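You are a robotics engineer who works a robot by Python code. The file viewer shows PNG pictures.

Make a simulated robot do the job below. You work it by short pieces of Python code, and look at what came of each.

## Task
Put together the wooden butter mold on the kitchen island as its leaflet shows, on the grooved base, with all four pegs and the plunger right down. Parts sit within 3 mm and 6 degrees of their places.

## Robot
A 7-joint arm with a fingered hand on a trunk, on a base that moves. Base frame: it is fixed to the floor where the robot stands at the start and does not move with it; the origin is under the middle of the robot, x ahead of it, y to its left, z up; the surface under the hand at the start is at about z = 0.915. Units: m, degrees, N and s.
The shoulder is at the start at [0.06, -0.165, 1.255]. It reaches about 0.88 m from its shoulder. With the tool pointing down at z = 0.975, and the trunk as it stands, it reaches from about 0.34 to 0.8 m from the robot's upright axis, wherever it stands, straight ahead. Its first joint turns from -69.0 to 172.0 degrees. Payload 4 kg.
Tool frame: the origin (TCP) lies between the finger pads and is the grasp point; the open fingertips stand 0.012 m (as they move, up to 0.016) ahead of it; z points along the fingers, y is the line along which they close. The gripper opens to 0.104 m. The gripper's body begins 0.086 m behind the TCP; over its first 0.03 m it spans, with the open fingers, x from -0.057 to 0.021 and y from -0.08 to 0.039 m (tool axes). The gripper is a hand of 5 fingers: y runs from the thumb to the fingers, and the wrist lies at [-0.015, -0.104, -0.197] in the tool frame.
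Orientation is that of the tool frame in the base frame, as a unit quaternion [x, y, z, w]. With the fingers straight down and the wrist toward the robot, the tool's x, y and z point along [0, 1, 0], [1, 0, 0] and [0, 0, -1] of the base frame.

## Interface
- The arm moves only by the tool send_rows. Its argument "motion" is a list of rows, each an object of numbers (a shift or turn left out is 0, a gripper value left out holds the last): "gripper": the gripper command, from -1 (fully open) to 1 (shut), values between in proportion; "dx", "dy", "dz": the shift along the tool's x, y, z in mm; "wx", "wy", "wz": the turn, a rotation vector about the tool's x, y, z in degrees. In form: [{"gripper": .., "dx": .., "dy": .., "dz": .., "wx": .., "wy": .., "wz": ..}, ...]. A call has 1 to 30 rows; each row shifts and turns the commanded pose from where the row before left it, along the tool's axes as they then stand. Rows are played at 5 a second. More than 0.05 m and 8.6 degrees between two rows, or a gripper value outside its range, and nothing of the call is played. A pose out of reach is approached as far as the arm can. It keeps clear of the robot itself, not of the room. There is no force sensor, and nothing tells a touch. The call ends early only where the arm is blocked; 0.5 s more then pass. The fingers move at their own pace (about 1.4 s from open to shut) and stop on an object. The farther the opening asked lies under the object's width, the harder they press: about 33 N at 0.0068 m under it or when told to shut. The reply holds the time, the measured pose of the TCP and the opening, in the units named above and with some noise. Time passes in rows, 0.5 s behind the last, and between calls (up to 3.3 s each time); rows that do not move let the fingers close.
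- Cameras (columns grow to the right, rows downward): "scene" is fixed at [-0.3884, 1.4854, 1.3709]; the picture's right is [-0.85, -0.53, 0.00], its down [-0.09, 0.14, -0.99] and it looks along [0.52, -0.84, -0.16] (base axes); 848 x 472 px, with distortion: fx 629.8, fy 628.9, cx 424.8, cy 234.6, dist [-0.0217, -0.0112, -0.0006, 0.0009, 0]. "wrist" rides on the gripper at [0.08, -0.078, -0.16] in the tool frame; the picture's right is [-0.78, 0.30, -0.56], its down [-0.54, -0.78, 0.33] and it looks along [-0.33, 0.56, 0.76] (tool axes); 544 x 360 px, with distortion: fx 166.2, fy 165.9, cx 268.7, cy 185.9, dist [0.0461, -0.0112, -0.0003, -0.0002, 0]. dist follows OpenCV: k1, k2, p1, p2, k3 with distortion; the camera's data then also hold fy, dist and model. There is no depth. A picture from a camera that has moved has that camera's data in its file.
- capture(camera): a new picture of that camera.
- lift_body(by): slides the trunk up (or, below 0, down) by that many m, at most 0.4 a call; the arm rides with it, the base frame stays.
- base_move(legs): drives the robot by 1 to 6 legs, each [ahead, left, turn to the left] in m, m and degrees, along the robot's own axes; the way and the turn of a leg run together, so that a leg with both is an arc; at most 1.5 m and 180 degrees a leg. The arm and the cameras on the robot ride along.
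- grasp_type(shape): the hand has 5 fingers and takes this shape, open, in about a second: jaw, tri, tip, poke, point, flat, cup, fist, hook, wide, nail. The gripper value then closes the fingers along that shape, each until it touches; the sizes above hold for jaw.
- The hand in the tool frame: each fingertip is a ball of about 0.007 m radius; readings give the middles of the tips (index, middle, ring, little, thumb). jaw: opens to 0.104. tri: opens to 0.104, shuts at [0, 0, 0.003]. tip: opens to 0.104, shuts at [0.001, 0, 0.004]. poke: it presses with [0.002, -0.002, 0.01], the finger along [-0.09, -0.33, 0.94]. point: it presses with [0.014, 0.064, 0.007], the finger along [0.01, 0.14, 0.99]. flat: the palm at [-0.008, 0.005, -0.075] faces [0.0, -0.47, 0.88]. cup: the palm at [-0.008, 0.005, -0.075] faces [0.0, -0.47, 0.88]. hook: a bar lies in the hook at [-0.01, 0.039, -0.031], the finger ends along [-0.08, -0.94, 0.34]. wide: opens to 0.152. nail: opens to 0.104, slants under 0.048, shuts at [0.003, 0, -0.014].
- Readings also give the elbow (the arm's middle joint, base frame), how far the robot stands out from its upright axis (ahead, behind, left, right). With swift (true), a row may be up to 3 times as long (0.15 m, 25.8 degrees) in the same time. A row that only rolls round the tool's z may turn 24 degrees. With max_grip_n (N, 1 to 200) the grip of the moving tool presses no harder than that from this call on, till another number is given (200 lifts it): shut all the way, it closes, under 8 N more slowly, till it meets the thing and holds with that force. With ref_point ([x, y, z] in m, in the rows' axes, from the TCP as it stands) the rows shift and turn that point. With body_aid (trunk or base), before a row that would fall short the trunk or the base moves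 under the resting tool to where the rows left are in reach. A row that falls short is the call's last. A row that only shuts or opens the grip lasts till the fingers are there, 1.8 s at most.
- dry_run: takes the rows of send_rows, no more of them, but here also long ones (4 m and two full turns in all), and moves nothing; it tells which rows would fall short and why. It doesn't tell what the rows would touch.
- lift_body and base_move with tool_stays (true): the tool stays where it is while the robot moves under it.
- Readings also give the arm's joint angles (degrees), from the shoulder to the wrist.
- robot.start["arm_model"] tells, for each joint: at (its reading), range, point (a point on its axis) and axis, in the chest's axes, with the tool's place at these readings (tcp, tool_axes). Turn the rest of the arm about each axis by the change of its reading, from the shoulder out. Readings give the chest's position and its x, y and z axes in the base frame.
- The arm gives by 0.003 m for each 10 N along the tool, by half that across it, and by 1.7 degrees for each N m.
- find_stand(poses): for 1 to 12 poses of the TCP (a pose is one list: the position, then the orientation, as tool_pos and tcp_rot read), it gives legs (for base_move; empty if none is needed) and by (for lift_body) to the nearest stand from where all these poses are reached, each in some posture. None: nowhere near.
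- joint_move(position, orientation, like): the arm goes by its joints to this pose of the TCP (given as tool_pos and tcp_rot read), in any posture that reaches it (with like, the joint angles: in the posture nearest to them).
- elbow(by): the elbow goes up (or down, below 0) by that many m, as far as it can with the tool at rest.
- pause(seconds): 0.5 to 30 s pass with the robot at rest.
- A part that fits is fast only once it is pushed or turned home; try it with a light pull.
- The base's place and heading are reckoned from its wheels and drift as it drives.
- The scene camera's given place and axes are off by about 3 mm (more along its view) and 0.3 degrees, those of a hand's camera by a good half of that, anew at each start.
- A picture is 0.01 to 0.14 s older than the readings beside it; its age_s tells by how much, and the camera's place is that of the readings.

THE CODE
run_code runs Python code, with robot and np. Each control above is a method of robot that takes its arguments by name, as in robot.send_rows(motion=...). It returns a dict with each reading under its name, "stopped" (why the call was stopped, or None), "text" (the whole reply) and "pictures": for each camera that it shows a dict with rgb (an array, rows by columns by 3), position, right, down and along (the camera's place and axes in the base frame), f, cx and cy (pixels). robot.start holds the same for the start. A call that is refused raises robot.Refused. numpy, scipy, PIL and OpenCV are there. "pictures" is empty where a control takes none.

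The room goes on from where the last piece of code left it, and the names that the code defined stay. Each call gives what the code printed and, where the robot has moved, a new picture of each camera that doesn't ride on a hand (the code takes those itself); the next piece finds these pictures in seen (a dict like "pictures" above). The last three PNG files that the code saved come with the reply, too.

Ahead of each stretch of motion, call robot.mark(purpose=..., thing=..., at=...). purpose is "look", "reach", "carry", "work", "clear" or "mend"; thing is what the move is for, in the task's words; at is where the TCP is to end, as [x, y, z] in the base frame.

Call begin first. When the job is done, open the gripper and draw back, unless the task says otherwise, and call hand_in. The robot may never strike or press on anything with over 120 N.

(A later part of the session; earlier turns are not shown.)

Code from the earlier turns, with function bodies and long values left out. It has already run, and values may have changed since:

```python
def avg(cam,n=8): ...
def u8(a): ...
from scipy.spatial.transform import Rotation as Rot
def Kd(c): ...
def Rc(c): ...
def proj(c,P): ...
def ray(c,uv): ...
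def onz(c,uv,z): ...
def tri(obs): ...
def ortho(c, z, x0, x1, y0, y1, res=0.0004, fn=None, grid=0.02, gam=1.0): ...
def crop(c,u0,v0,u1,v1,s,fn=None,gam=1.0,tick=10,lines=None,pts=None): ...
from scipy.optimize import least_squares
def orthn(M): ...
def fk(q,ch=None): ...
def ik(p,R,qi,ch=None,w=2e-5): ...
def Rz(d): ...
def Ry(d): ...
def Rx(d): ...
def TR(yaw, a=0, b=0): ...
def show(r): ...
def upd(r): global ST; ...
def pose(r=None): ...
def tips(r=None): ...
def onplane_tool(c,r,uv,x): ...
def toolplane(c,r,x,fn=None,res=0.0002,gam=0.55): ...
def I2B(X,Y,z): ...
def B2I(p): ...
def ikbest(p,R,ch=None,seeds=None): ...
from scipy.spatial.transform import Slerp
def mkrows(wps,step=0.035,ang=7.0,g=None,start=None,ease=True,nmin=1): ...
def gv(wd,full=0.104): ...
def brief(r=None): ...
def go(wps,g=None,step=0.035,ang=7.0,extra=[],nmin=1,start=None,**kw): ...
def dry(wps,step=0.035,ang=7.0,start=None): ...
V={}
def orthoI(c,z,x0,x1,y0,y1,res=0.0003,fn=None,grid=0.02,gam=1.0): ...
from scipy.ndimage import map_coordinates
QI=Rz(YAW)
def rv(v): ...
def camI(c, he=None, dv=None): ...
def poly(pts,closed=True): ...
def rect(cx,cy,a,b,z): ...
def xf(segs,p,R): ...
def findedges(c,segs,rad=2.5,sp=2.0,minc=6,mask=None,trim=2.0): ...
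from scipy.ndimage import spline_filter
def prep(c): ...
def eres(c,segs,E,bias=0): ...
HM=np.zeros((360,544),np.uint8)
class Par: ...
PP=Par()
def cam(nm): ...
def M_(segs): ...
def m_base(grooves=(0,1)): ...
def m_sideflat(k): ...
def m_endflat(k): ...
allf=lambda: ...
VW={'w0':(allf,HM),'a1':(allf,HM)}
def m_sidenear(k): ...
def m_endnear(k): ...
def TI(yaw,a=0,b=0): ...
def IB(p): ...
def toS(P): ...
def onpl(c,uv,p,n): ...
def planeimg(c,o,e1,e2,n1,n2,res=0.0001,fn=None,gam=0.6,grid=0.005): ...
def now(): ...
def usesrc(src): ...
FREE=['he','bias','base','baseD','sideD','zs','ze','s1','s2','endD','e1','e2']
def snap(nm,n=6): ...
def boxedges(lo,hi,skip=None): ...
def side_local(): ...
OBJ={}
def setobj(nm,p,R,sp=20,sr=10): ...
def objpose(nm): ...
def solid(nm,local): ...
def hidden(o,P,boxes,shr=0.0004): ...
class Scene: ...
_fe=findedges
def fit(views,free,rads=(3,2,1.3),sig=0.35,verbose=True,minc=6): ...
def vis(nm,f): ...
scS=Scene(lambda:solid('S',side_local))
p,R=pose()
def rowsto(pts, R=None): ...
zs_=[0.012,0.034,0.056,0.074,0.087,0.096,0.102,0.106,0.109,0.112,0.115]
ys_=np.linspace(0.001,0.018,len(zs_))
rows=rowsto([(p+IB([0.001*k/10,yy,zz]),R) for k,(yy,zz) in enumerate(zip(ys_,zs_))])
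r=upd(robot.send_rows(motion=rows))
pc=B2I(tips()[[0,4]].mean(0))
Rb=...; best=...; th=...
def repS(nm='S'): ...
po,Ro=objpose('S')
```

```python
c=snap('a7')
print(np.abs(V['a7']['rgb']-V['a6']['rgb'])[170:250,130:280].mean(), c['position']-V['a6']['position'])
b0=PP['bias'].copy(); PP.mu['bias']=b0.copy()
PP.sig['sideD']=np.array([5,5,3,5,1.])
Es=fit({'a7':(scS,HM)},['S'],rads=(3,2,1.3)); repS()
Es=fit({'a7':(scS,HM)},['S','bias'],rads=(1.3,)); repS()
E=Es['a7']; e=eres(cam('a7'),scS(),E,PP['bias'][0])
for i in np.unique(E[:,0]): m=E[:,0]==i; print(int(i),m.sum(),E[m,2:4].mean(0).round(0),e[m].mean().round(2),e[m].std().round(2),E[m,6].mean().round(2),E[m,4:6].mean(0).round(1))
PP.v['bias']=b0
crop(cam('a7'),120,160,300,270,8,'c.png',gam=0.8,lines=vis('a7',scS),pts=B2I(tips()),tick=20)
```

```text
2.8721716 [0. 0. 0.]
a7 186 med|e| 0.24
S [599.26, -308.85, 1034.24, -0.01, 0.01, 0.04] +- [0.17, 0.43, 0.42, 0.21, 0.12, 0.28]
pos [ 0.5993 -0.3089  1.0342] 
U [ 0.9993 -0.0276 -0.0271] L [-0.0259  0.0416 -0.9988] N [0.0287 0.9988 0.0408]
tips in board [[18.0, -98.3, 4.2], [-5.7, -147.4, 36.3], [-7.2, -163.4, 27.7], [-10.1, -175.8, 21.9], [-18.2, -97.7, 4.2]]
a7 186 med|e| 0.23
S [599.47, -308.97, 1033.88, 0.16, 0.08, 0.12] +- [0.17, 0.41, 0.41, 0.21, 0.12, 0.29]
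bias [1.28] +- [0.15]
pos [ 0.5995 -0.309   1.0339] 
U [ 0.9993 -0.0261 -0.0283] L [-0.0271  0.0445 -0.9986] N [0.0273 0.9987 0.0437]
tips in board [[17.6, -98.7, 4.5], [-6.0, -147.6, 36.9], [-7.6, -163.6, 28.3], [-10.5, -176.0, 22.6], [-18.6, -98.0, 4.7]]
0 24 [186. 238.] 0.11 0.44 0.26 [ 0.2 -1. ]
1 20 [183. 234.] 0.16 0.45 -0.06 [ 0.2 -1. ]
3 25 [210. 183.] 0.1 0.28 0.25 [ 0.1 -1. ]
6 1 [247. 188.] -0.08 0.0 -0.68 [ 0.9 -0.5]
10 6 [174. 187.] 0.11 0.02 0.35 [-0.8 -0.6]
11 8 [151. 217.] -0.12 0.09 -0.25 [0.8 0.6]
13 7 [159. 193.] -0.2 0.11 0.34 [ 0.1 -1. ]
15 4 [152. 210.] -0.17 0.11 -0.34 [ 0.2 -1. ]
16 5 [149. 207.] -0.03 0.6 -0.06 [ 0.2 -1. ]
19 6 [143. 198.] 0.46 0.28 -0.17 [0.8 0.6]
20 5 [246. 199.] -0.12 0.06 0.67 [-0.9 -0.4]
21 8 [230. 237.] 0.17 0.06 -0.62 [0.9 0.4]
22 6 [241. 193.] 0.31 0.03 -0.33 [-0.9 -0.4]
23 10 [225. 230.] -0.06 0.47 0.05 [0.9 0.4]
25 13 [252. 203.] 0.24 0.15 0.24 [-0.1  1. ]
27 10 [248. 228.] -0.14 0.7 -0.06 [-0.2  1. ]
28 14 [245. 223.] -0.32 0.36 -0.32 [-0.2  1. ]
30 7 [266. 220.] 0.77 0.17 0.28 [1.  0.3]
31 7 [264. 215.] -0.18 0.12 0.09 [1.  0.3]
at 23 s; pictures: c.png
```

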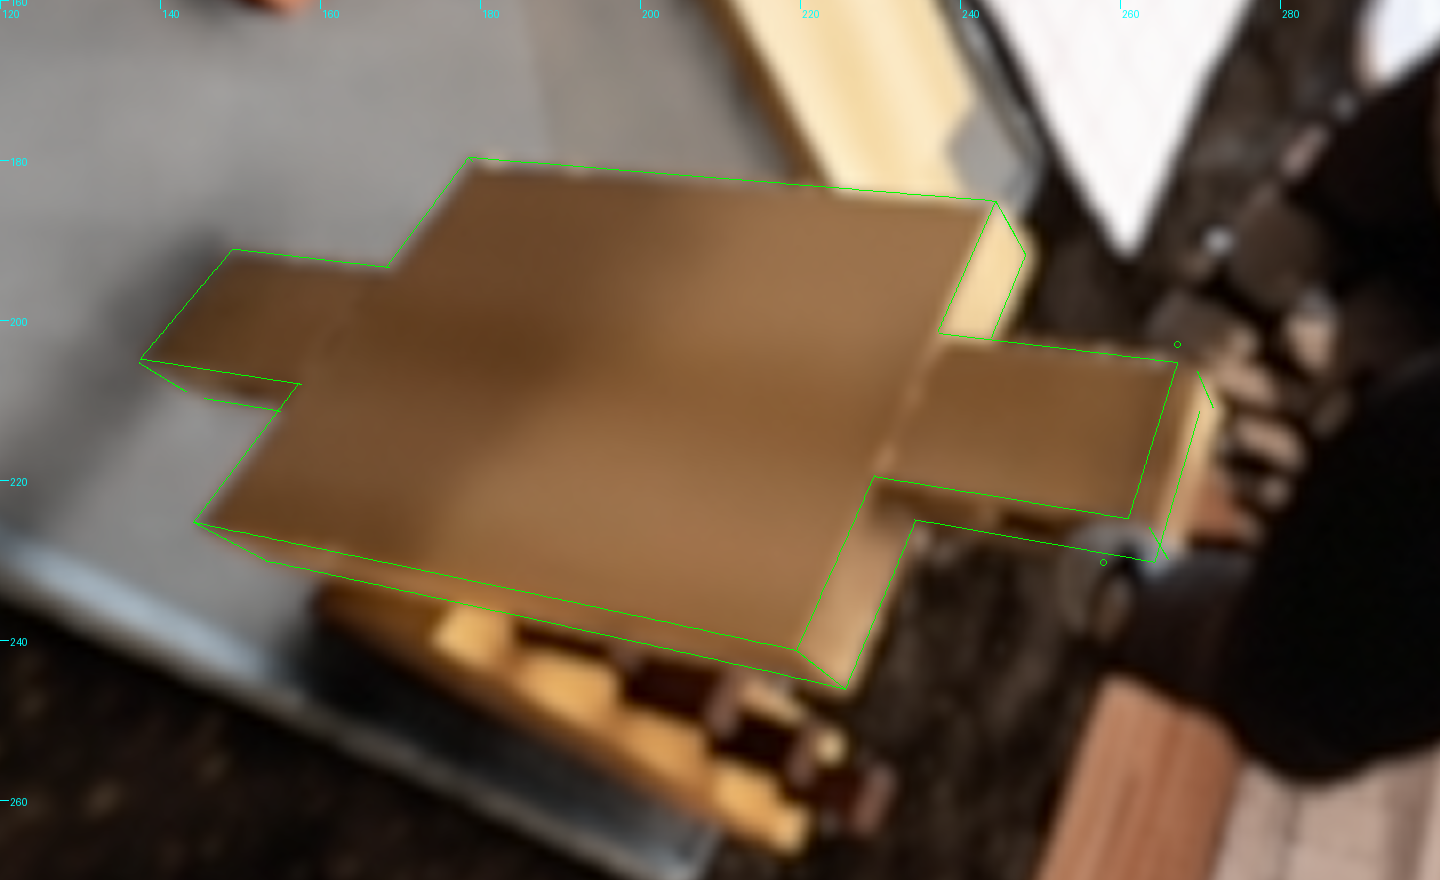

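```python
GAM=2.2
def prep(c):
    if c.get('splg')!=GAM:
        lin=(np.clip(c['rgb'],0,255)/255.)**GAM
        c['spl']=[spline_filter(lin[...,k].astype(float)) for k in range(3)]; c['splg']=GAM
    return c
def _fe(c,segs,rad=2.5,sp=2.0,minc=6,mask=None,trim=2.0):
    out=[]; img=c['rgb']; ts=np.arange(-rad-1.5,rad+1.51,0.25)
    for i,(a,b) in enumerate(segs):
        ua,ub=proj(c,a),proj(c,b); Lp=np.linalg.norm(ua-ub)
        if ua[0]<-999 or ub[0]<-999 or Lp<2*trim+1: continue
        n=int(min(25,max(1,(Lp-2*trim)/sp)))
        T=(trim+(np.arange(n)+0.5)/n*(Lp-2*trim))/Lp
        P=a+T[:,None]*(b-a); U=proj(c,P); D=proj(c,P+1e-3*(b-a))-U; D/=np.linalg.norm(D,axis=1)[:,None]+1e-12
        for t,u,dd in zip(T,U,D):
            if not(4<u[0]<img.shape[1]-5 and 4<u[1]<img.shape[0]-5): continue
            if mask is not None and mask[int(u[1]),int(u[0])]: continue
            nn=np.array([-dd[1],dd[0]])
            S=u+ts[None,:,None]*nn+np.array([-0.8,0,0.8])[:,None,None]*dd
            pr=np.stack([map_coordinates(c['spl'][k],[S[...,1],S[...,0]],order=3,prefilter=False).mean(0) for k in range(3)],-1)
            en=255*np.clip(pr,1e-5,1)**(1/GAM)
            g=np.linalg.norm(pr[4:]-pr[:-4],axis=1); ge=np.linalg.norm(en[4:]-en[:-4],axis=1); tt=ts[2:-2]
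            loc=[k for k in range(1,len(g)-1) if g[k]>=g[k-1] and g[k]>g[k+1] and ge[k]>minc and abs(tt[k])<=rad+0.3]
            if not loc: continue
            k=max(loc,key=lambda k:ge[k]*np.exp(-0.5*(tt[k]/rad)**2))
            off=tt[k]+0.25*0.5*(g[k-1]-g[k+1])/(g[k-1]-2*g[k]+g[k+1])
            l0=en[max(0,k+2-6)].mean(); l1=en[min(len(pr)-1,k+2+6)].mean()
            out.append((i,t,*(u+off*nn),*nn,(l1-l0)/(l1+l0+10),ge[k]))
    return np.array(out).reshape(-1,8)
VW2=dict(VW)
for GAM in [1.6,2.2]:
    PP.add('bias',[0],[0.5])
    print('GAM',GAM)
    Es=fit(VW,FREE+['dv_'+k for k in VW],rads=(1.3,),verbose=1)
    Es=fit({'a7':(scS,HM)},['S'],rads=(2,1.3)); repS()
```

```text
GAM 1.6
w0 363 med|e| 0.12
a1 494 med|e| 0.07
a2 461 med|e| 0.07
a3 308 med|e| 0.1
he [-0.03, -0.86, -1.72, 0.03, -0.06, 0.06] +- [1.38, 1.78, 1.16, 0.07, 0.06, 0.11]
bias [0.39] +- [0.06]
base [402.2, -339.42, 933.69, -0.24] +- [1.82, 1.12, 1.17, 0.13]
baseD [158.65, 237.99, 17.78, 121.29, 79.79] +- [0.47, 0.72, 0.13, 0.45, 0.24]
sideD [79.19, 118.97, 25.6, 41.35, -0.15] +- [0.3, 0.46, 0.13, 0.15, 0.09]
zs [937.5] +- [1.09]
ze [935.83] +- [1.1]
s1 [602.88, -242.96, -2.59] +- [1.8, 1.23, 0.13]
s2 [776.24, -410.51, -10.53] +- [2.07, 1.21, 0.6]
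endD [69.08, 126.31, 29.01, 18.53, 79.67, -0.09] +- [0.32, 0.43, 0.27, 0.14, 0.29, 0.15]
e1 [690.95, -213.73, -2.46] +- [1.85, 1.28, 0.17]
e2 [798.74, -216.94, -2.53] +- [1.95, 1.31, 0.28]
a7 186 med|e| 0.24
S [599.23, -308.66, 1034.42, -0.02, -0.02, 0.09] +- [0.17, 0.43, 0.42, 0.22, 0.12, 0.28]
pos [ 0.5992 -0.3087  1.0344] 
U [ 0.9993 -0.0268 -0.0265] L [-0.0254  0.0413 -0.9988] N [0.0279 0.9988 0.0406]
tips in board [[18.1, -98.1, 3.9], [-5.5, -147.2, 36.1], [-7.1, -163.2, 27.5], [-9.9, -175.6, 21.7], [-18.1, -97.6, 4.0]]
GAM 2.2
w0 363 med|e| 0.12
a1 495 med|e| 0.07
a2 461 med|e| 0.07
a3 308 med|e| 0.1
he [0.06, -0.83, -1.71, 0.03, -0.07, 0.05] +- [1.38, 1.78, 1.16, 0.07, 0.06, 0.11]
bias [0.07] +- [0.07]
base [402.22, -339.41, 933.66, -0.24] +- [1.82, 1.12, 1.17, 0.13]
baseD [158.66, 237.99, 17.76, 121.35, 79.78] +- [0.47, 0.72, 0.13, 0.45, 0.24]
sideD [79.09, 118.87, 25.54, 41.37, -0.12] +- [0.3, 0.46, 0.13, 0.15, 0.09]
zs [937.46] +- [1.09]
ze [935.77] +- [1.1]
s1 [602.88, -242.89, -2.58] +- [1.8, 1.23, 0.13]
s2 [776.26, -410.43, -10.54] +- [2.07, 1.21, 0.59]
endD [68.93, 126.11, 29.06, 18.56, 79.66, -0.06] +- [0.31, 0.43, 0.27, 0.14, 0.29, 0.15]
e1 [690.88, -213.66, -2.44] +- [1.85, 1.28, 0.17]
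e2 [798.68, -216.85, -2.51] +- [1.95, 1.31, 0.28]
a7 185 med|e| 0.22
S [599.18, -308.46, 1034.52, -0.05, -0.03, 0.1] +- [0.16, 0.42, 0.42, 0.22, 0.12, 0.28]
pos [ 0.5992 -0.3085  1.0345] 
U [ 0.9993 -0.0266 -0.0263] L [-0.0252  0.0409 -0.9988] N [0.0277 0.9988 0.0402]
tips in board [[18.2, -98.0, 3.7], [-5.4, -147.1, 35.8], [-7.0, -163.2, 27.2], [-9.8, -175.5, 21.4], [-18.0, -97.5, 3.8]]
at 23 s; pictures: none, as the robot has not moved
```

```python
def smooth(wps,n,start=None,prof='minjerk'):
    # n rows along the way-points with a soft start and end
    p0,R0=start if start is not None else pose()
    P=np.array([p0]+[np.array(w[0],float) for w in wps]); Rs=[R0]+[w[1] for w in wps]
    L=[0]
    for i in range(1,len(P)):
        a=np.degrees(Rot.from_matrix(Rs[i-1].T@Rs[i]).magnitude())
        L.append(L[-1]+max(np.linalg.norm(P[i]-P[i-1])/0.045,a/8,1e-4))
    L=np.array(L); sl=Slerp(L,Rot.from_matrix(np.array(Rs)))
    k=np.arange(n)+0.5; ramp=max(1.0,min(3.0,n/3)); wgt=np.minimum(1,np.minimum(k,n-k)/ramp)
    s=np.clip(np.cumsum(wgt)/wgt.sum()*L[-1],0,L[-1])
    from scipy.interpolate import PchipInterpolator
    f=PchipInterpolator(L,P) if len(P)>2 else (lambda t:P[0]+(P[1]-P[0])*t/L[-1])
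    return [(np.array(f(t)),sl(t).as_matrix()) for t in s]
def run(path,g=None,extra=[],gat=0,**kw):
    rows=rowsto(path)
    if g is not None: rows[gat]['gripper']=float(g)
    r=upd(robot.send_rows(motion=rows+extra,**kw))
    p,R=pose(r); e=p-path[-1][0]; er=np.degrees(Rot.from_matrix(R@path[-1][1].T).as_rotvec())
    brief(r); print('  rows',len(rows),'err mm',(B2I(e)*1000).round(1),'deg',B2I(er).round(2)); return r
def dryp(path):
    r=robot.dry_run(motion=rowsto(path)); print(r['text'].split('fingertips')[0])
def inhand(nm):
    po,Ro=objpose(nm); p,R=pose(); return R.T@(IB(po)-p),R.T@QI@Ro
def predict(nm,h,sp=20,sr=10):
    p,R=pose(); setobj(nm,B2I(p+R@h[0]),QI.T@R@h[1],sp,sr)
H=inhand('S')
p,R=pose()
po,Ro=objpose('S')
Rn=QI@Rz(45)@Ry(-1.4)@QI.T@R
print('U after',B2I(Rn@H[1][:,0]))
path=smooth([(IB([0.598,-0.232,1.133]),Rn)],10)
dryp(path)
r=run(path,max_grip_n=8); print(r['fingertips'])
c=snap('a8'); predict('S',H)
Es=fit({'a8':(scS,HM)},['S'],rads=(4,2,1.3)); repS(); po,Ro=objpose('S'); print('foot',po+Ro@[0,0.1035,0])
crop(cam('a8'),0,0,400,360,4,'c.png',gam=0.8,lines=vis('a8',scS)+m_base()+m_endflat('e1'),pts=B2I(tips()),tick=20)
```

```text
U after [ 0.72569149  0.68801765 -0.00189228]
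every row is in reach

t 25.4 stop None I [ 0.5971 -0.2323  1.1357] w 0.0188 q [-21. 120.  14. 121.  54. -40.  27.] chest 1.2537
  rows 10 err mm [-0.9 -0.3  2.7] deg [0.24 0.06 0.02]
[[0.0001, 0.0182, 0.0035], [-0.0081, -0.002, -0.058], [-0.0251, -0.0051, -0.0647], [-0.0376, -0.0053, -0.0702], [-0.0005, -0.018, 0.0034]]
a8 186 med|e| 0.17
S [594.9, -230.45, 1035.05, 1.57, 1.59, 0.53] +- [0.38, 0.19, 0.42, 0.12, 0.2, 0.31]
pos [ 0.5949 -0.2305  1.035 ] 
U [ 0.7191  0.6949 -0.0009] L [-0.0587  0.0594 -0.9965] N [-0.6925  0.7166  0.0835]
tips in board [[18.4, -98.5, 2.9], [-2.6, -148.6, 39.1], [-6.4, -164.9, 31.2], [-7.1, -177.4, 25.8], [-17.8, -97.8, 3.3]]
foot [ 0.58882553 -0.22430244  0.93191123]
at 25 s; pictures: scene, c.png
```

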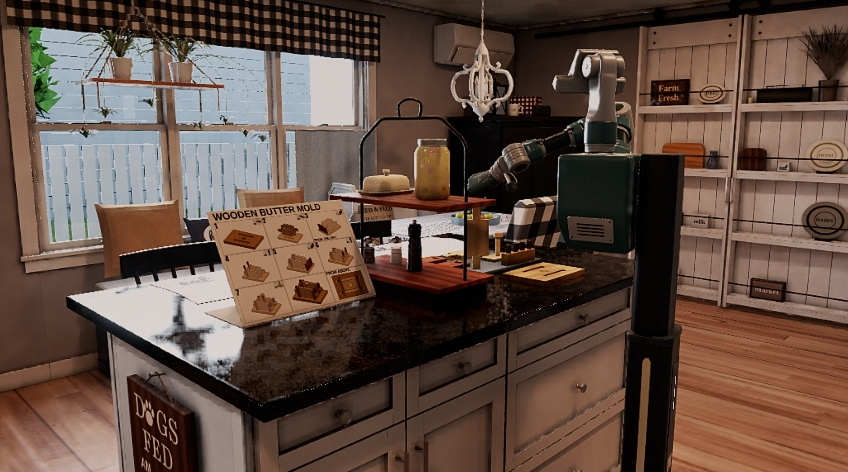

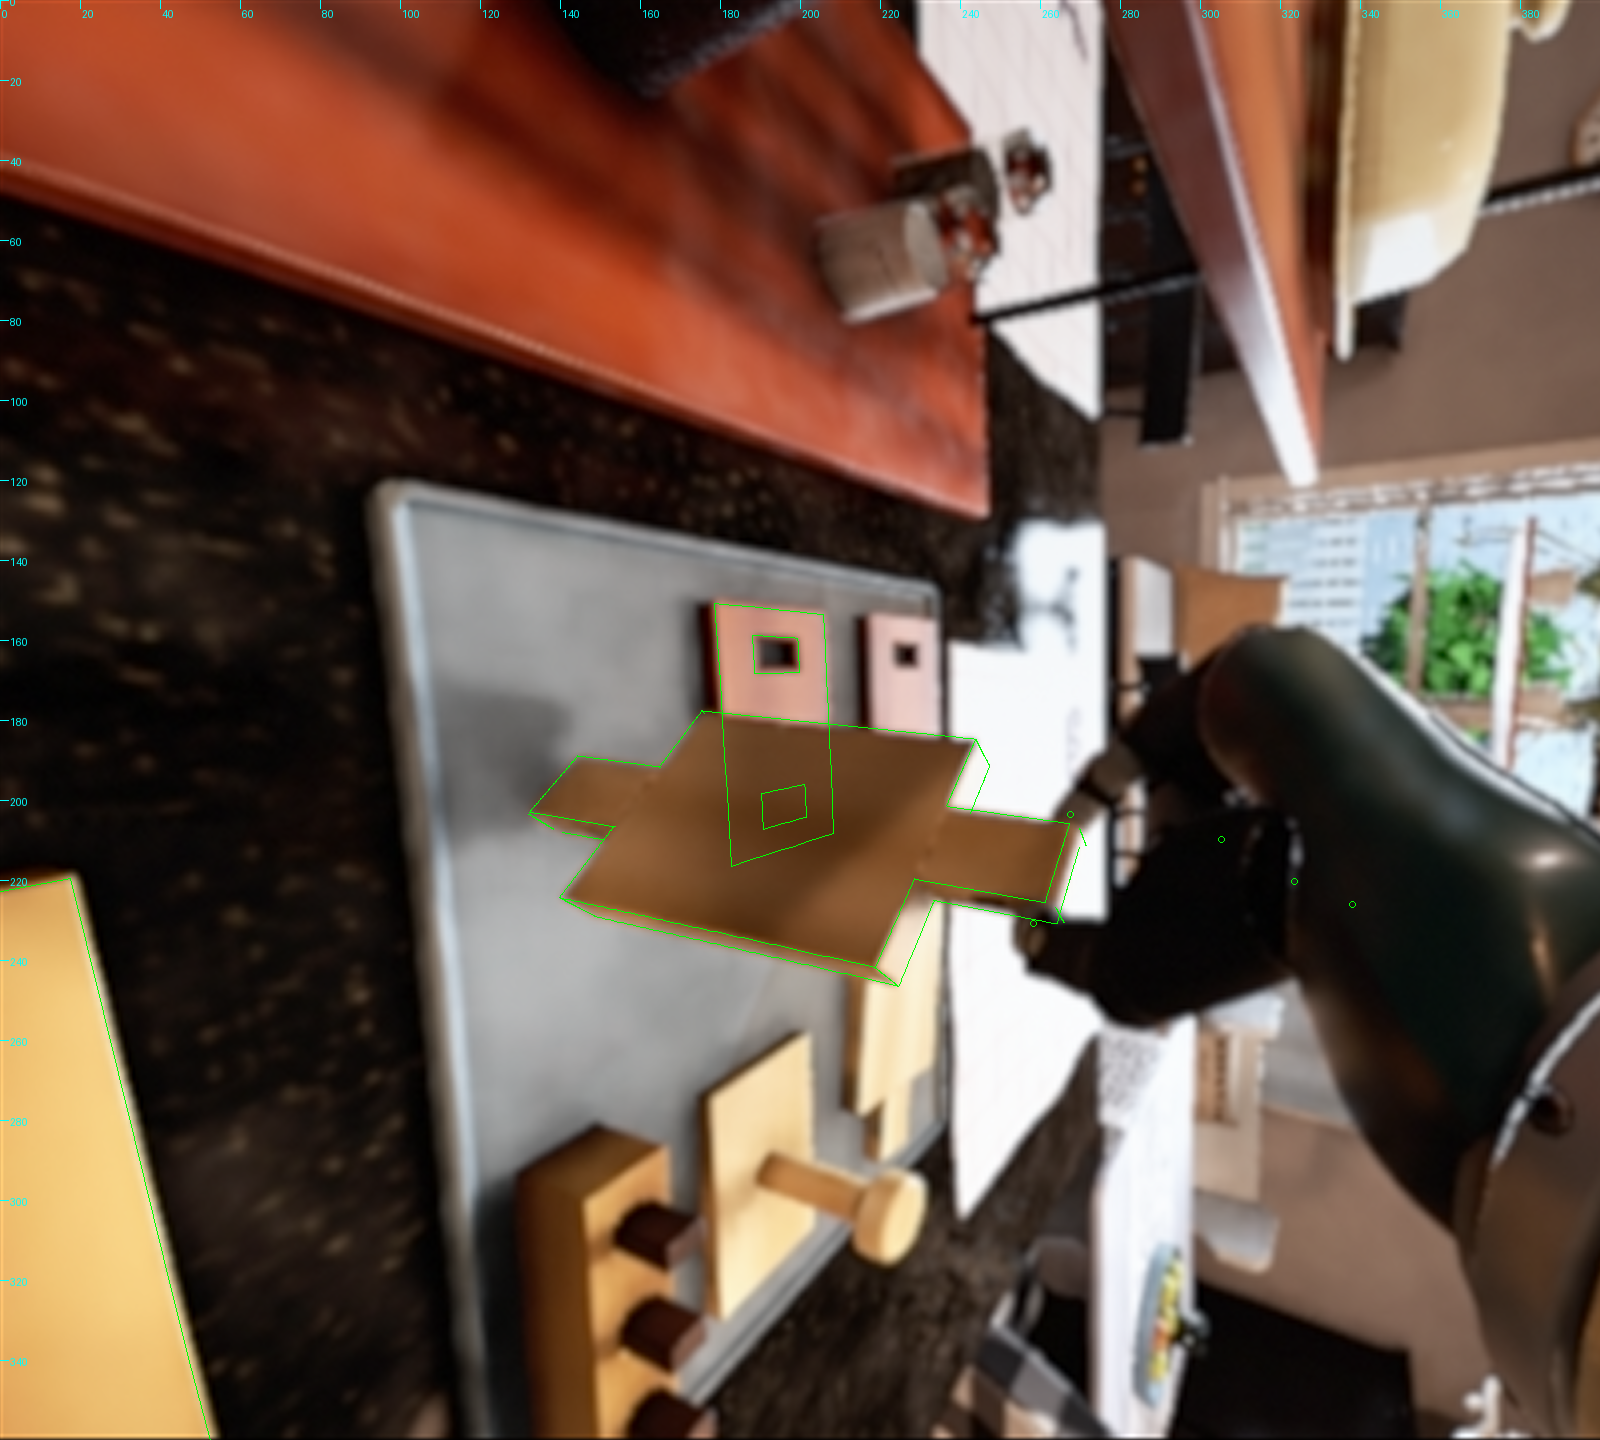

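```python
c=snap('a9')
Es=fit({'a9':(scS,HM)},['S'],rads=(4,2,1.3)); repS(); po,Ro=objpose('S'); print('foot',po+Ro@[0,0.1035,0])
print(B2I(now()[0]),B2I(pose()[0]))
crop(cam('a9'),120,160,300,270,8,'c.png',gam=0.8,lines=vis('a9',scS),pts=B2I(tips()),tick=20)
```

```text
a9 186 med|e| 0.17
S [594.87, -230.43, 1035.07, 1.54, 1.52, 0.49] +- [0.38, 0.19, 0.41, 0.12, 0.2, 0.31]
pos [ 0.5949 -0.2304  1.0351] 
U [ 0.7195  0.6945 -0.0003] L [-0.0574  0.059  -0.9966] N [-0.6921  0.7171  0.0823]
tips in board [[18.5, -98.4, 2.8], [-2.5, -148.6, 38.8], [-6.3, -164.9, 31.0], [-7.0, -177.4, 25.5], [-17.7, -97.8, 3.1]]
foot [ 0.5889341  -0.22432864  0.93192557]
[ 0.59686338 -0.23241094  1.13558064] [ 0.59705522 -0.23228852  1.1357    ]
at 25 s; pictures: c.png
```

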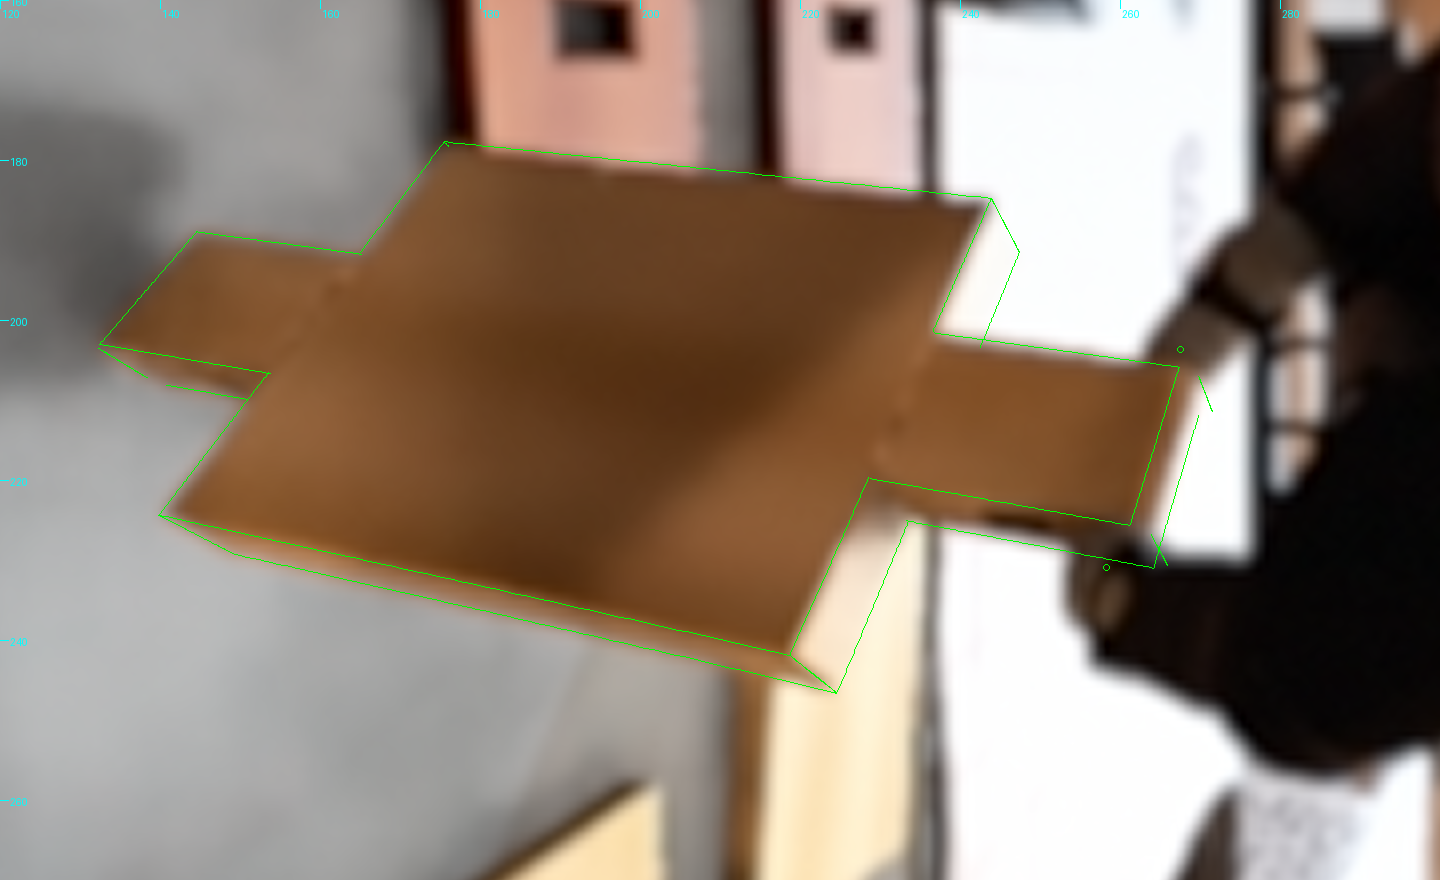

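```python
def align(a,b):
    v=np.cross(a,b); s=np.linalg.norm(v)
    return Rot.from_rotvec(v/max(s,1e-12)*np.arctan2(s,a@b)).as_matrix()
ZT=0.9216
po,Ro=objpose('S'); H=inhand('S'); p,R=pose()
D=align(Ro[:,1],np.array([0,0,-1.]))
Rn=QI@D@QI.T@R
foot=p+Rn@(H[0]+H[1]@[0,0.1035,0]); dz=ZT-0.0005-foot[2]; print(dz)
path=[(p+[0,0,dz*f],Slerp([0,1],Rot.from_matrix([R,Rn]))(g).as_matrix()) for f,g in [(0.1,0.3),(0.3,0.7),(0.55,1),(0.75,1),(0.9,1),(1,1)]]
r=run(path); print(r['fingertips'])
c=snap('a10'); predict('S',H)
Es=fit({'a10':(scS,HM)},['S'],rads=(4,2,1.3)); repS(); po,Ro=objpose('S'); print('foot',po+Ro@[0,0.1035,0])
crop(cam('a10'),120,160,300,270,8,'c.png',gam=0.8,lines=vis('a10',scS),pts=B2I(tips()),tick=20)
S3=camI(avg('scene',4)); crop(S3,450,195,510,275,14,'s.png',gam=0.6,lines=scS())
```

```text
-0.010581165782996615
t 26.9 stop None I [ 0.5965 -0.2313  1.1252] w 0.0188 q [-24. 118.  16. 124.  43. -44.  32.] chest 1.2537
  rows 6 err mm [-0.6  1.   0.1] deg [ 0.03 -0.21 -0.08]
[[0.0001, 0.0182, 0.0035], [-0.0081, -0.002, -0.058], [-0.0247, -0.0045, -0.0651], [-0.0376, -0.0053, -0.0702], [-0.0024, -0.0182, 0.003]]
a10 190 med|e| 0.18
S [599.58, -234.25, 1026.62, 0.12, 0.53, 0.31] +- [0.39, 0.2, 0.39, 0.1, 0.19, 0.29]
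pos [ 0.5996 -0.2343  1.0266] 
U [ 0.7168  0.6973 -0.0021] L [-0.0055  0.0027 -1.    ] N [-0.6973  0.7168  0.0057]
tips in board [[17.9, -96.6, 2.1], [-3.2, -146.3, 38.7], [-6.5, -162.8, 31.5], [-7.9, -175.3, 25.6], [-18.6, -97.4, 1.5]]
foot [ 0.5990138  -0.23397929  0.92311712]
at 27 s; pictures: scene, c.png, s.png
```

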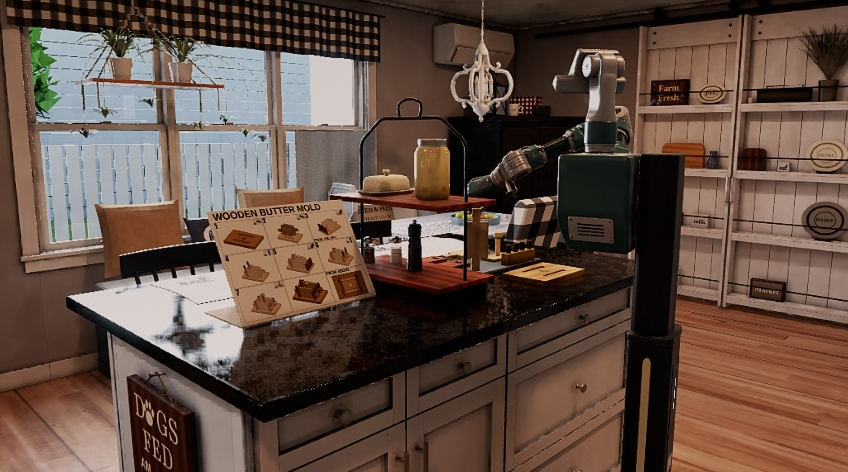

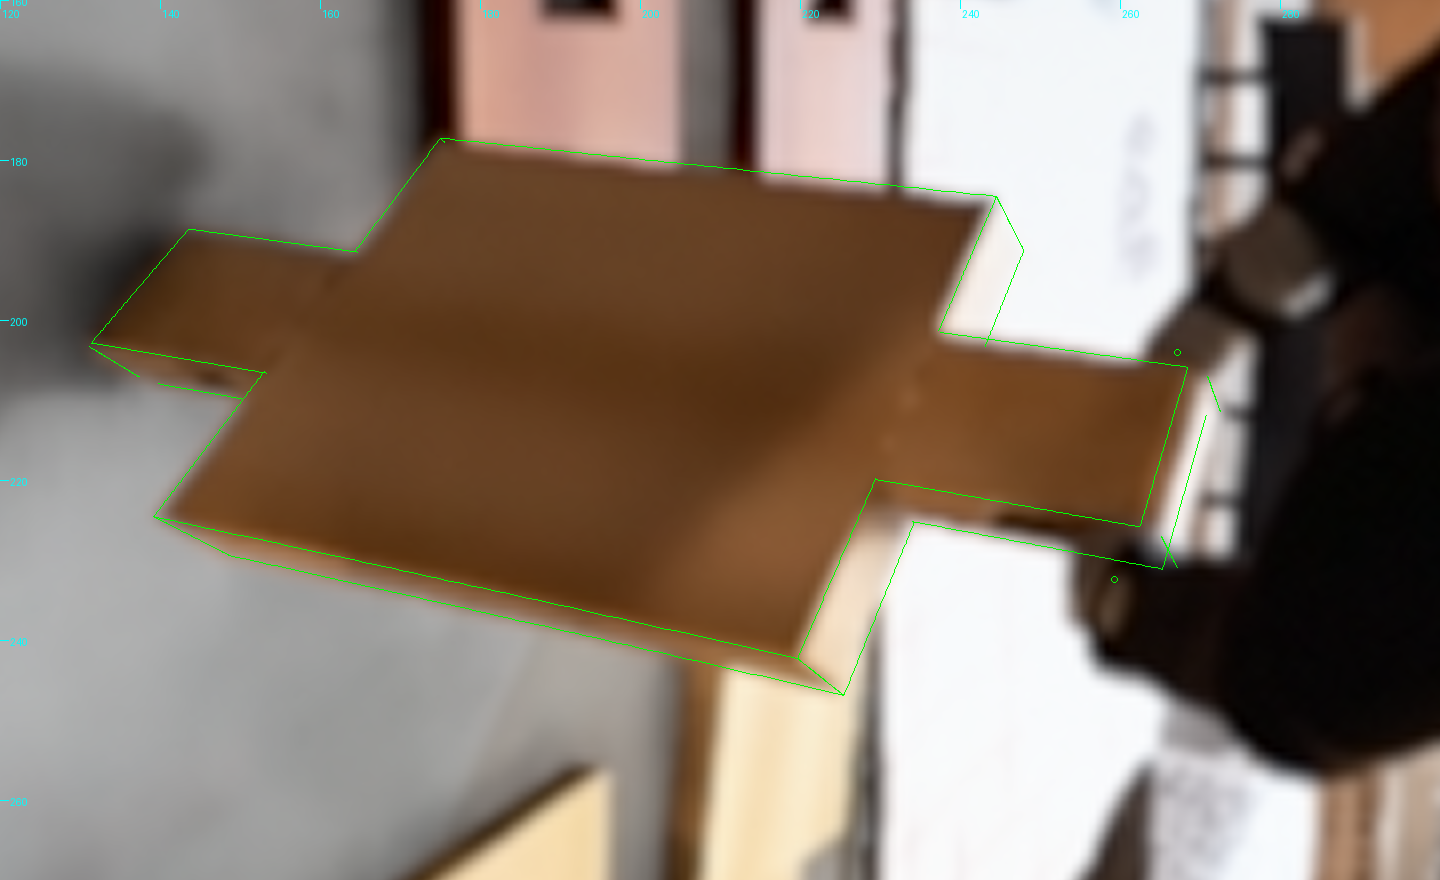

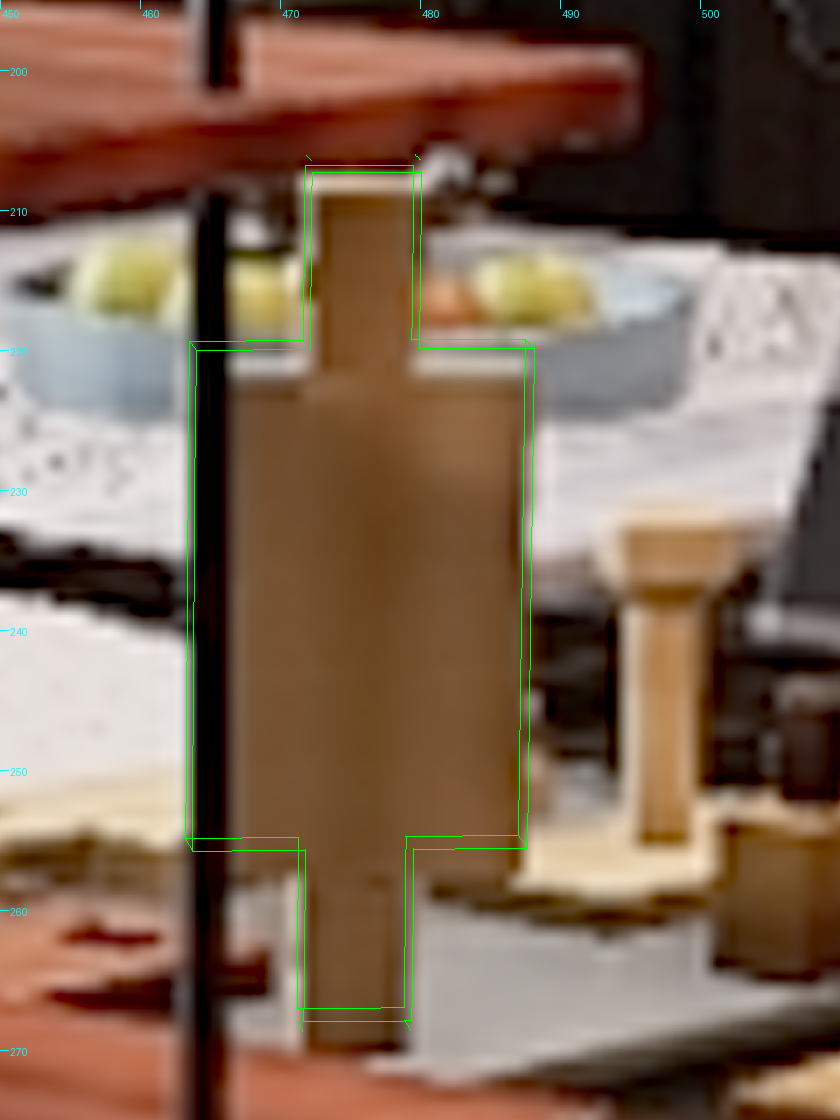

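```python
robot.mark(purpose='clear',thing='first side, standing on end for the regrip',at=(pose()[0]+[0,0,0.03]).tolist())
r=upd(robot.send_rows(motion=[{'gripper':gv(0.024)},{'gripper':gv(0.032)},{'gripper':gv(0.056)}])); brief(); print(r['fingertips'])
c=snap('a11')
Es=fit({'a11':(scS,HM)},['S'],rads=(3,2,1.3)); repS(); po,Ro=objpose('S'); print('foot',po+Ro@[0,0.1035,0])
crop(cam('a11'),120,160,300,270,8,'c.png',gam=0.8,lines=vis('a11',scS),pts=B2I(tips()),tick=20)
```

```text
t 29.1 stop None I [ 0.5959 -0.2321  1.1231] w 0.0574 q [-24. 118.  16. 124.  43. -44.  32.] chest 1.2537
[[-0.0003, 0.0352, 0.0041], [-0.009, -0.0041, -0.0472], [-0.0253, -0.0069, -0.0555], [-0.0367, -0.0077, -0.0616], [0.0006, -0.0355, 0.0028]]
a11 196 med|e| 0.16
S [597.37, -234.12, 1026.71, -0.12, -0.02, 0.53] +- [0.38, 0.2, 0.39, 0.11, 0.2, 0.29]
pos [ 0.5974 -0.2341  1.0267] 
U [0.714  0.7002 0.0019] L [ 0.004  -0.0014 -1.    ] N [-0.7001  0.714  -0.0038]
tips in board [[35.7, -94.6, -1.9], [-4.0, -137.1, 27.5], [-7.5, -154.2, 21.2], [-8.8, -166.3, 16.9], [-34.9, -92.9, 1.7]]
foot [ 0.59778515 -0.23426502  0.92321266]
at 29 s; pictures: scene, c.png
```

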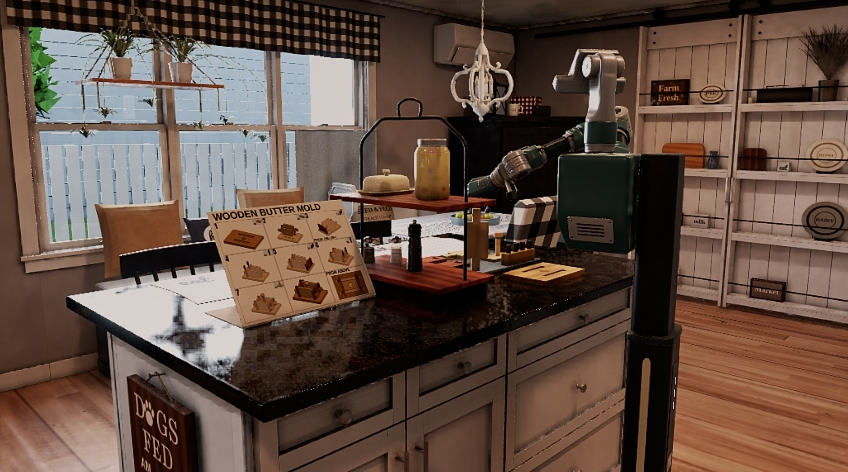

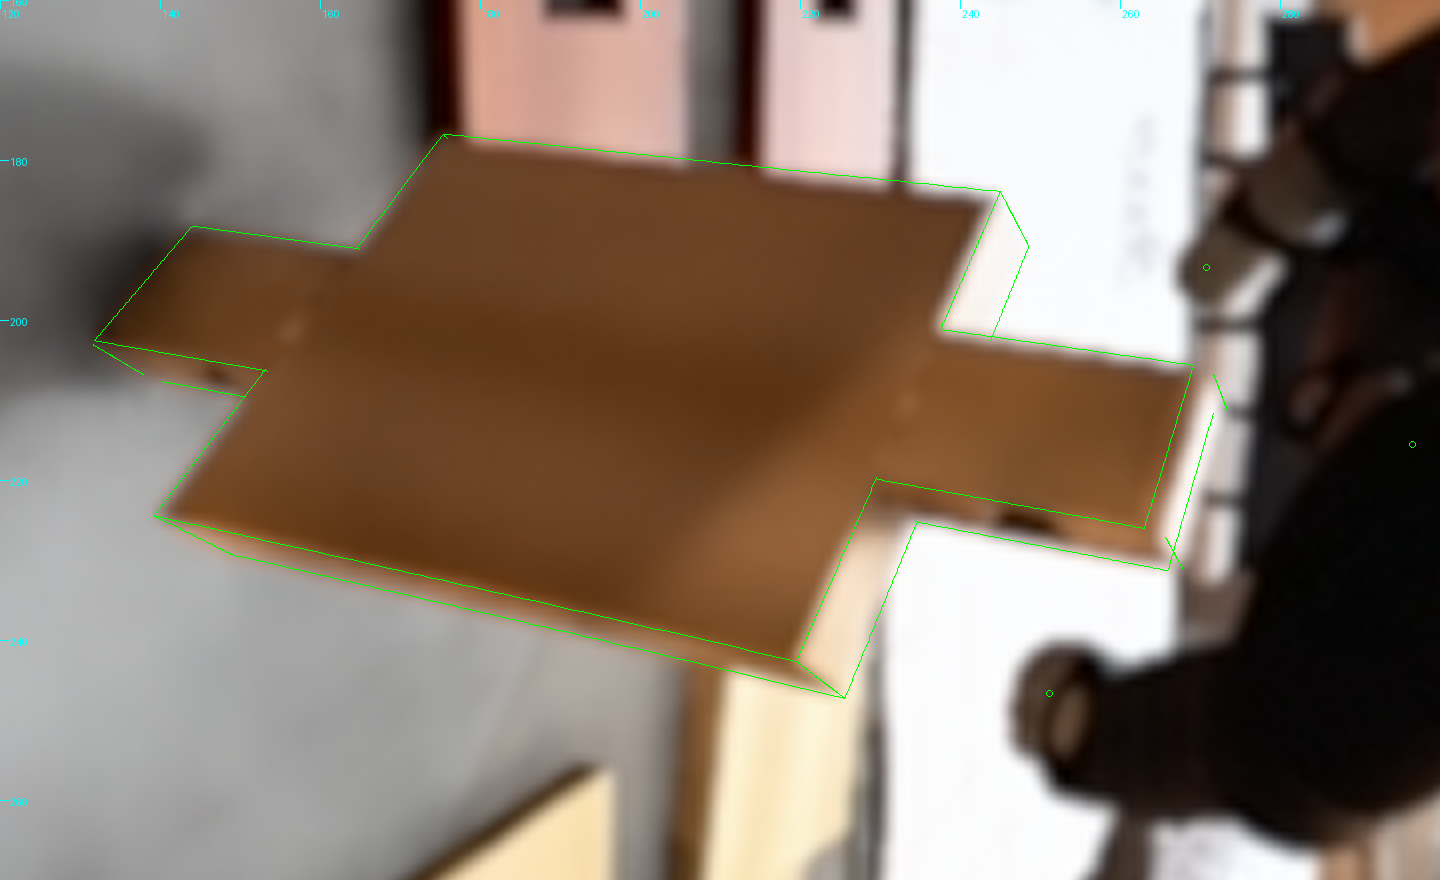

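```python
def handpts(shape='jaw',wd=0.05):
    S=[]; h=wd/2+0.007
    def chain(pts,r0,r1):
        pts=np.array(pts); 
        for i in range(len(pts)-1):
            for t in np.linspace(0,1,5): S.append((*(pts[i]*(1-t)+pts[i+1]*t),r0+(r1-r0)*(i+t)/(len(pts)-1)))
    fx=[0.006,-0.011,-0.028,-0.043]; mx=[0.010,-0.009,-0.028,-0.046]; fz=[0.004,0.004,0,-0.015]
    for k in range(4):
        m=np.array([mx[k],0.028,-0.08])
        if shape=='tip' and k>0: chain([(mx[k],-0.005,-0.05),(mx[k],0.002,-0.028),(mx[k],0.026,-0.026),m],0.008,0.011)
        else:
            hh=0.059 if (shape=='tri' and k>1) else h
            t=np.array([0 if shape=='tip' else fx[k],hh,fz[k]]); chain([t,0.5*(t+m)+[0,0.011,-0.002],m],0.007,0.011)
    chain([(0,-h,0.003),(0,-h*0.75-0.007,-0.014),(0,-h*0.4-0.014,-0.045)],0.007,0.013); chain([(0,-h*0.4-0.014,-0.045),(-0.005,-0.035,-0.095)],0.016,0.022)
    for x in (-0.04,-0.018,0.004): chain([(x,0.022,-0.088),(x,-0.045,-0.125)],0.017,0.02)
    chain([(-0.015,-0.055,-0.135),(-0.015,-0.104,-0.197)],0.036,0.05)
    S.append((0.085,-0.085,-0.17,0.028)); S.append((0.05,-0.085,-0.17,0.02))
    return np.array(S)
def bx(lo,hi): lo=np.array(lo);hi=np.array(hi); return ((lo+hi)/2,(hi-lo)/2,np.eye(3))
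ENV={'counter':[bx((0.2,-0.8,0.8),(1.2,1,0.914))],'tray':[bx((0.54,-0.56,0.9),(0.84,-0.125,0.922))],'shelf1':[bx((0.405,-0.073,0.914),(0.88,0.2,0.962))],'shelf2':[bx((0.405,-0.073,1.16),(0.88,0.2,1.185))],
 'rack':[bx((0.552,-0.52,0.92),(0.592,-0.363,0.969))],'pegs':[bx((0.56,-0.51,0.92),(0.58,-0.375,1.004))],'base':[bx((0.322,-0.46,0.91),(0.482,-0.22,0.934))],'plunger':[bx((0.64,-0.46,0.92),(0.68,-0.42,1.025))]}
def clear(path,shape='jaw',wd=0.05,env=None,start=None,sub=3,skip=()):
    env=ENV if env is None else env; hp=handpts(shape,wd); full=[start or pose()]+list(path); res={}
    for i in range(len(full)-1):
        sl=Slerp([0,1],Rot.from_matrix([full[i][1],full[i+1][1]]))
        for t in np.linspace(0,1,sub+1)[1:]:
            p=full[i][0]*(1-t)+full[i+1][0]*t; P=B2I(hp[:,:3]@sl(t).as_matrix().T+p)
            for nm,bs in env.items():
                if nm in skip: continue
                for c_,h,R_ in bs:
                    d=np.abs((P-c_)@R_)-h; dist=np.linalg.norm(np.maximum(d,0),axis=1)+np.minimum(d.max(1),0)-hp[:,3]
                    k=dist.argmin()
                    if nm not in res or dist[k]<res[nm][0]: res[nm]=(dist[k],i,hp[k,:3].round(3))
    print('; '.join('%s %.0f@%d%s'%(k,v[0]*1000,v[1],v[2].tolist() if v[0]<0.012 else '') for k,v in res.items() if v[0]<0.06))
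ENV['S']=solid('S',side_local)[1]
po,Ro=objpose('S'); psi=np.degrees(np.arctan2(Ro[1,0],Ro[0,0])); print(psi)
BETA=20
Rg=TI(psi-90,-(90-BETA)); Uh=Rz(psi)@[1,0,0]
tg=IB(po-Uh*0.020+[0,0,0.004])
print(B2I(Rg.T).round(2))
p,R=pose(); sl=Slerp([0,1],Rot.from_matrix([R,Rg]))
pre=tg-Rg[:,2]*0.06+[0,0,0.01]
wps=[(p+[0,0,0.028],R),(p+IB(-Uh*0.045+[0,0,0.036]),sl(0.2).as_matrix()),(p+IB(-Uh*0.085+[0,0,-0.005]),sl(0.6).as_matrix()),(pre,Rg)]
path=smooth(wps,22); clear(path,'tip',0.056); dryp(path)
clear([(pre,Rg)],'jaw',0.104,start=(pre,Rg)); clear([(tg,Rg)],'jaw',0.045,start=(pre,Rg))
```

```text
44.439730631938616
[[ 0.24  0.24  0.94]
 [ 0.7  -0.71  0.  ]
 [ 0.67  0.66 -0.34]]
shelf2 60@0; rack 58@21; pegs 44@21; S 12@0[0.0, -0.034, -0.01]
every row is in reach

rack 51@0; pegs 24@0; S 53@0
rack 45@0; pegs 33@0; S 10@0[0.0, -0.028, -0.022]
at 29 s; pictures: scene
```

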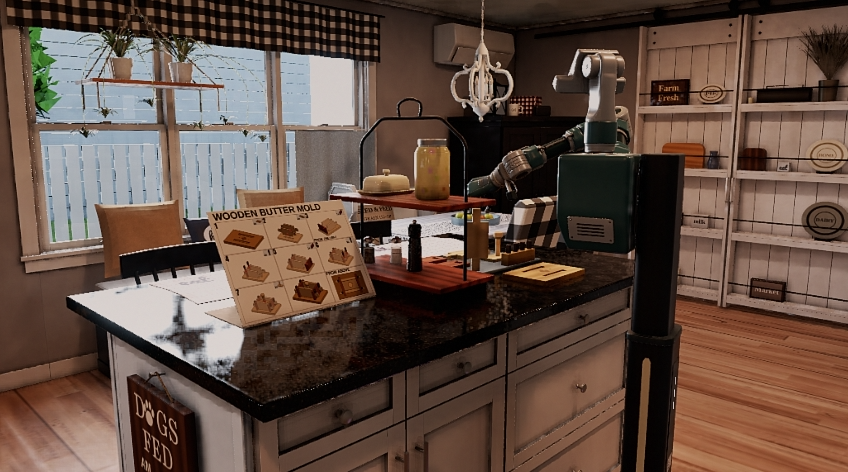

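```python
robot.mark(purpose='reach',thing='first side, by its top edge',at=tg.tolist())
r=run(path)
r=upd(robot.grasp_type(shape='jaw')); brief(); print(r['fingertips'])
c=snap('b1')
Es=fit({'b1':(scS,HM)},['S'],rads=(3,2,1.3)); repS()
crop(cam('b1'),0,0,544,360,3,'c.png',gam=0.8,lines=vis('b1',scS)+m_base()+m_endflat('e1'),pts=B2I(tips()),tick=20)
```

```text
t 34.0 stop None I [ 0.5428 -0.2871  1.0613] w 0.0574 q [ 116.  111. -136.  126.  -10.  -24.  163.] chest 1.253
  rows 22 err mm [-0.1  0.5  0.1] deg [-0.03  0.12  0.12]
t 34.9 stop None I [ 0.5428 -0.2873  1.0614] w 0.1024 q [ 115.  111. -136.  126.  -10.  -24.  163.] chest 1.253
[[0.0054, 0.0592, 0.0019], [-0.0113, 0.053, 0.0057], [-0.0277, 0.0555, 0.0016], [-0.0434, 0.0478, -0.0155], [-0.0001, -0.0591, 0.0018]]
b1 118 med|e| 0.25
S [599.96, -234.63, 1023.66, -0.2, -0.55, 0.64] +- [1.48, 0.68, 0.55, 0.26, 0.53, 0.27]
pos [ 0.6    -0.2346  1.0237] 
U [0.7126 0.7015 0.0075] L [ 0.0134 -0.0028 -0.9999] N [-0.7014  0.7127 -0.0114]
tips in board [[-73.6, -42.1, -57.1], [-75.9, -25.2, -50.7], [-85.5, -11.2, -53.1], [-107.0, -2.6, -45.3], [-75.8, -38.3, 61.2]]
at 35 s; pictures: scene, c.png
```

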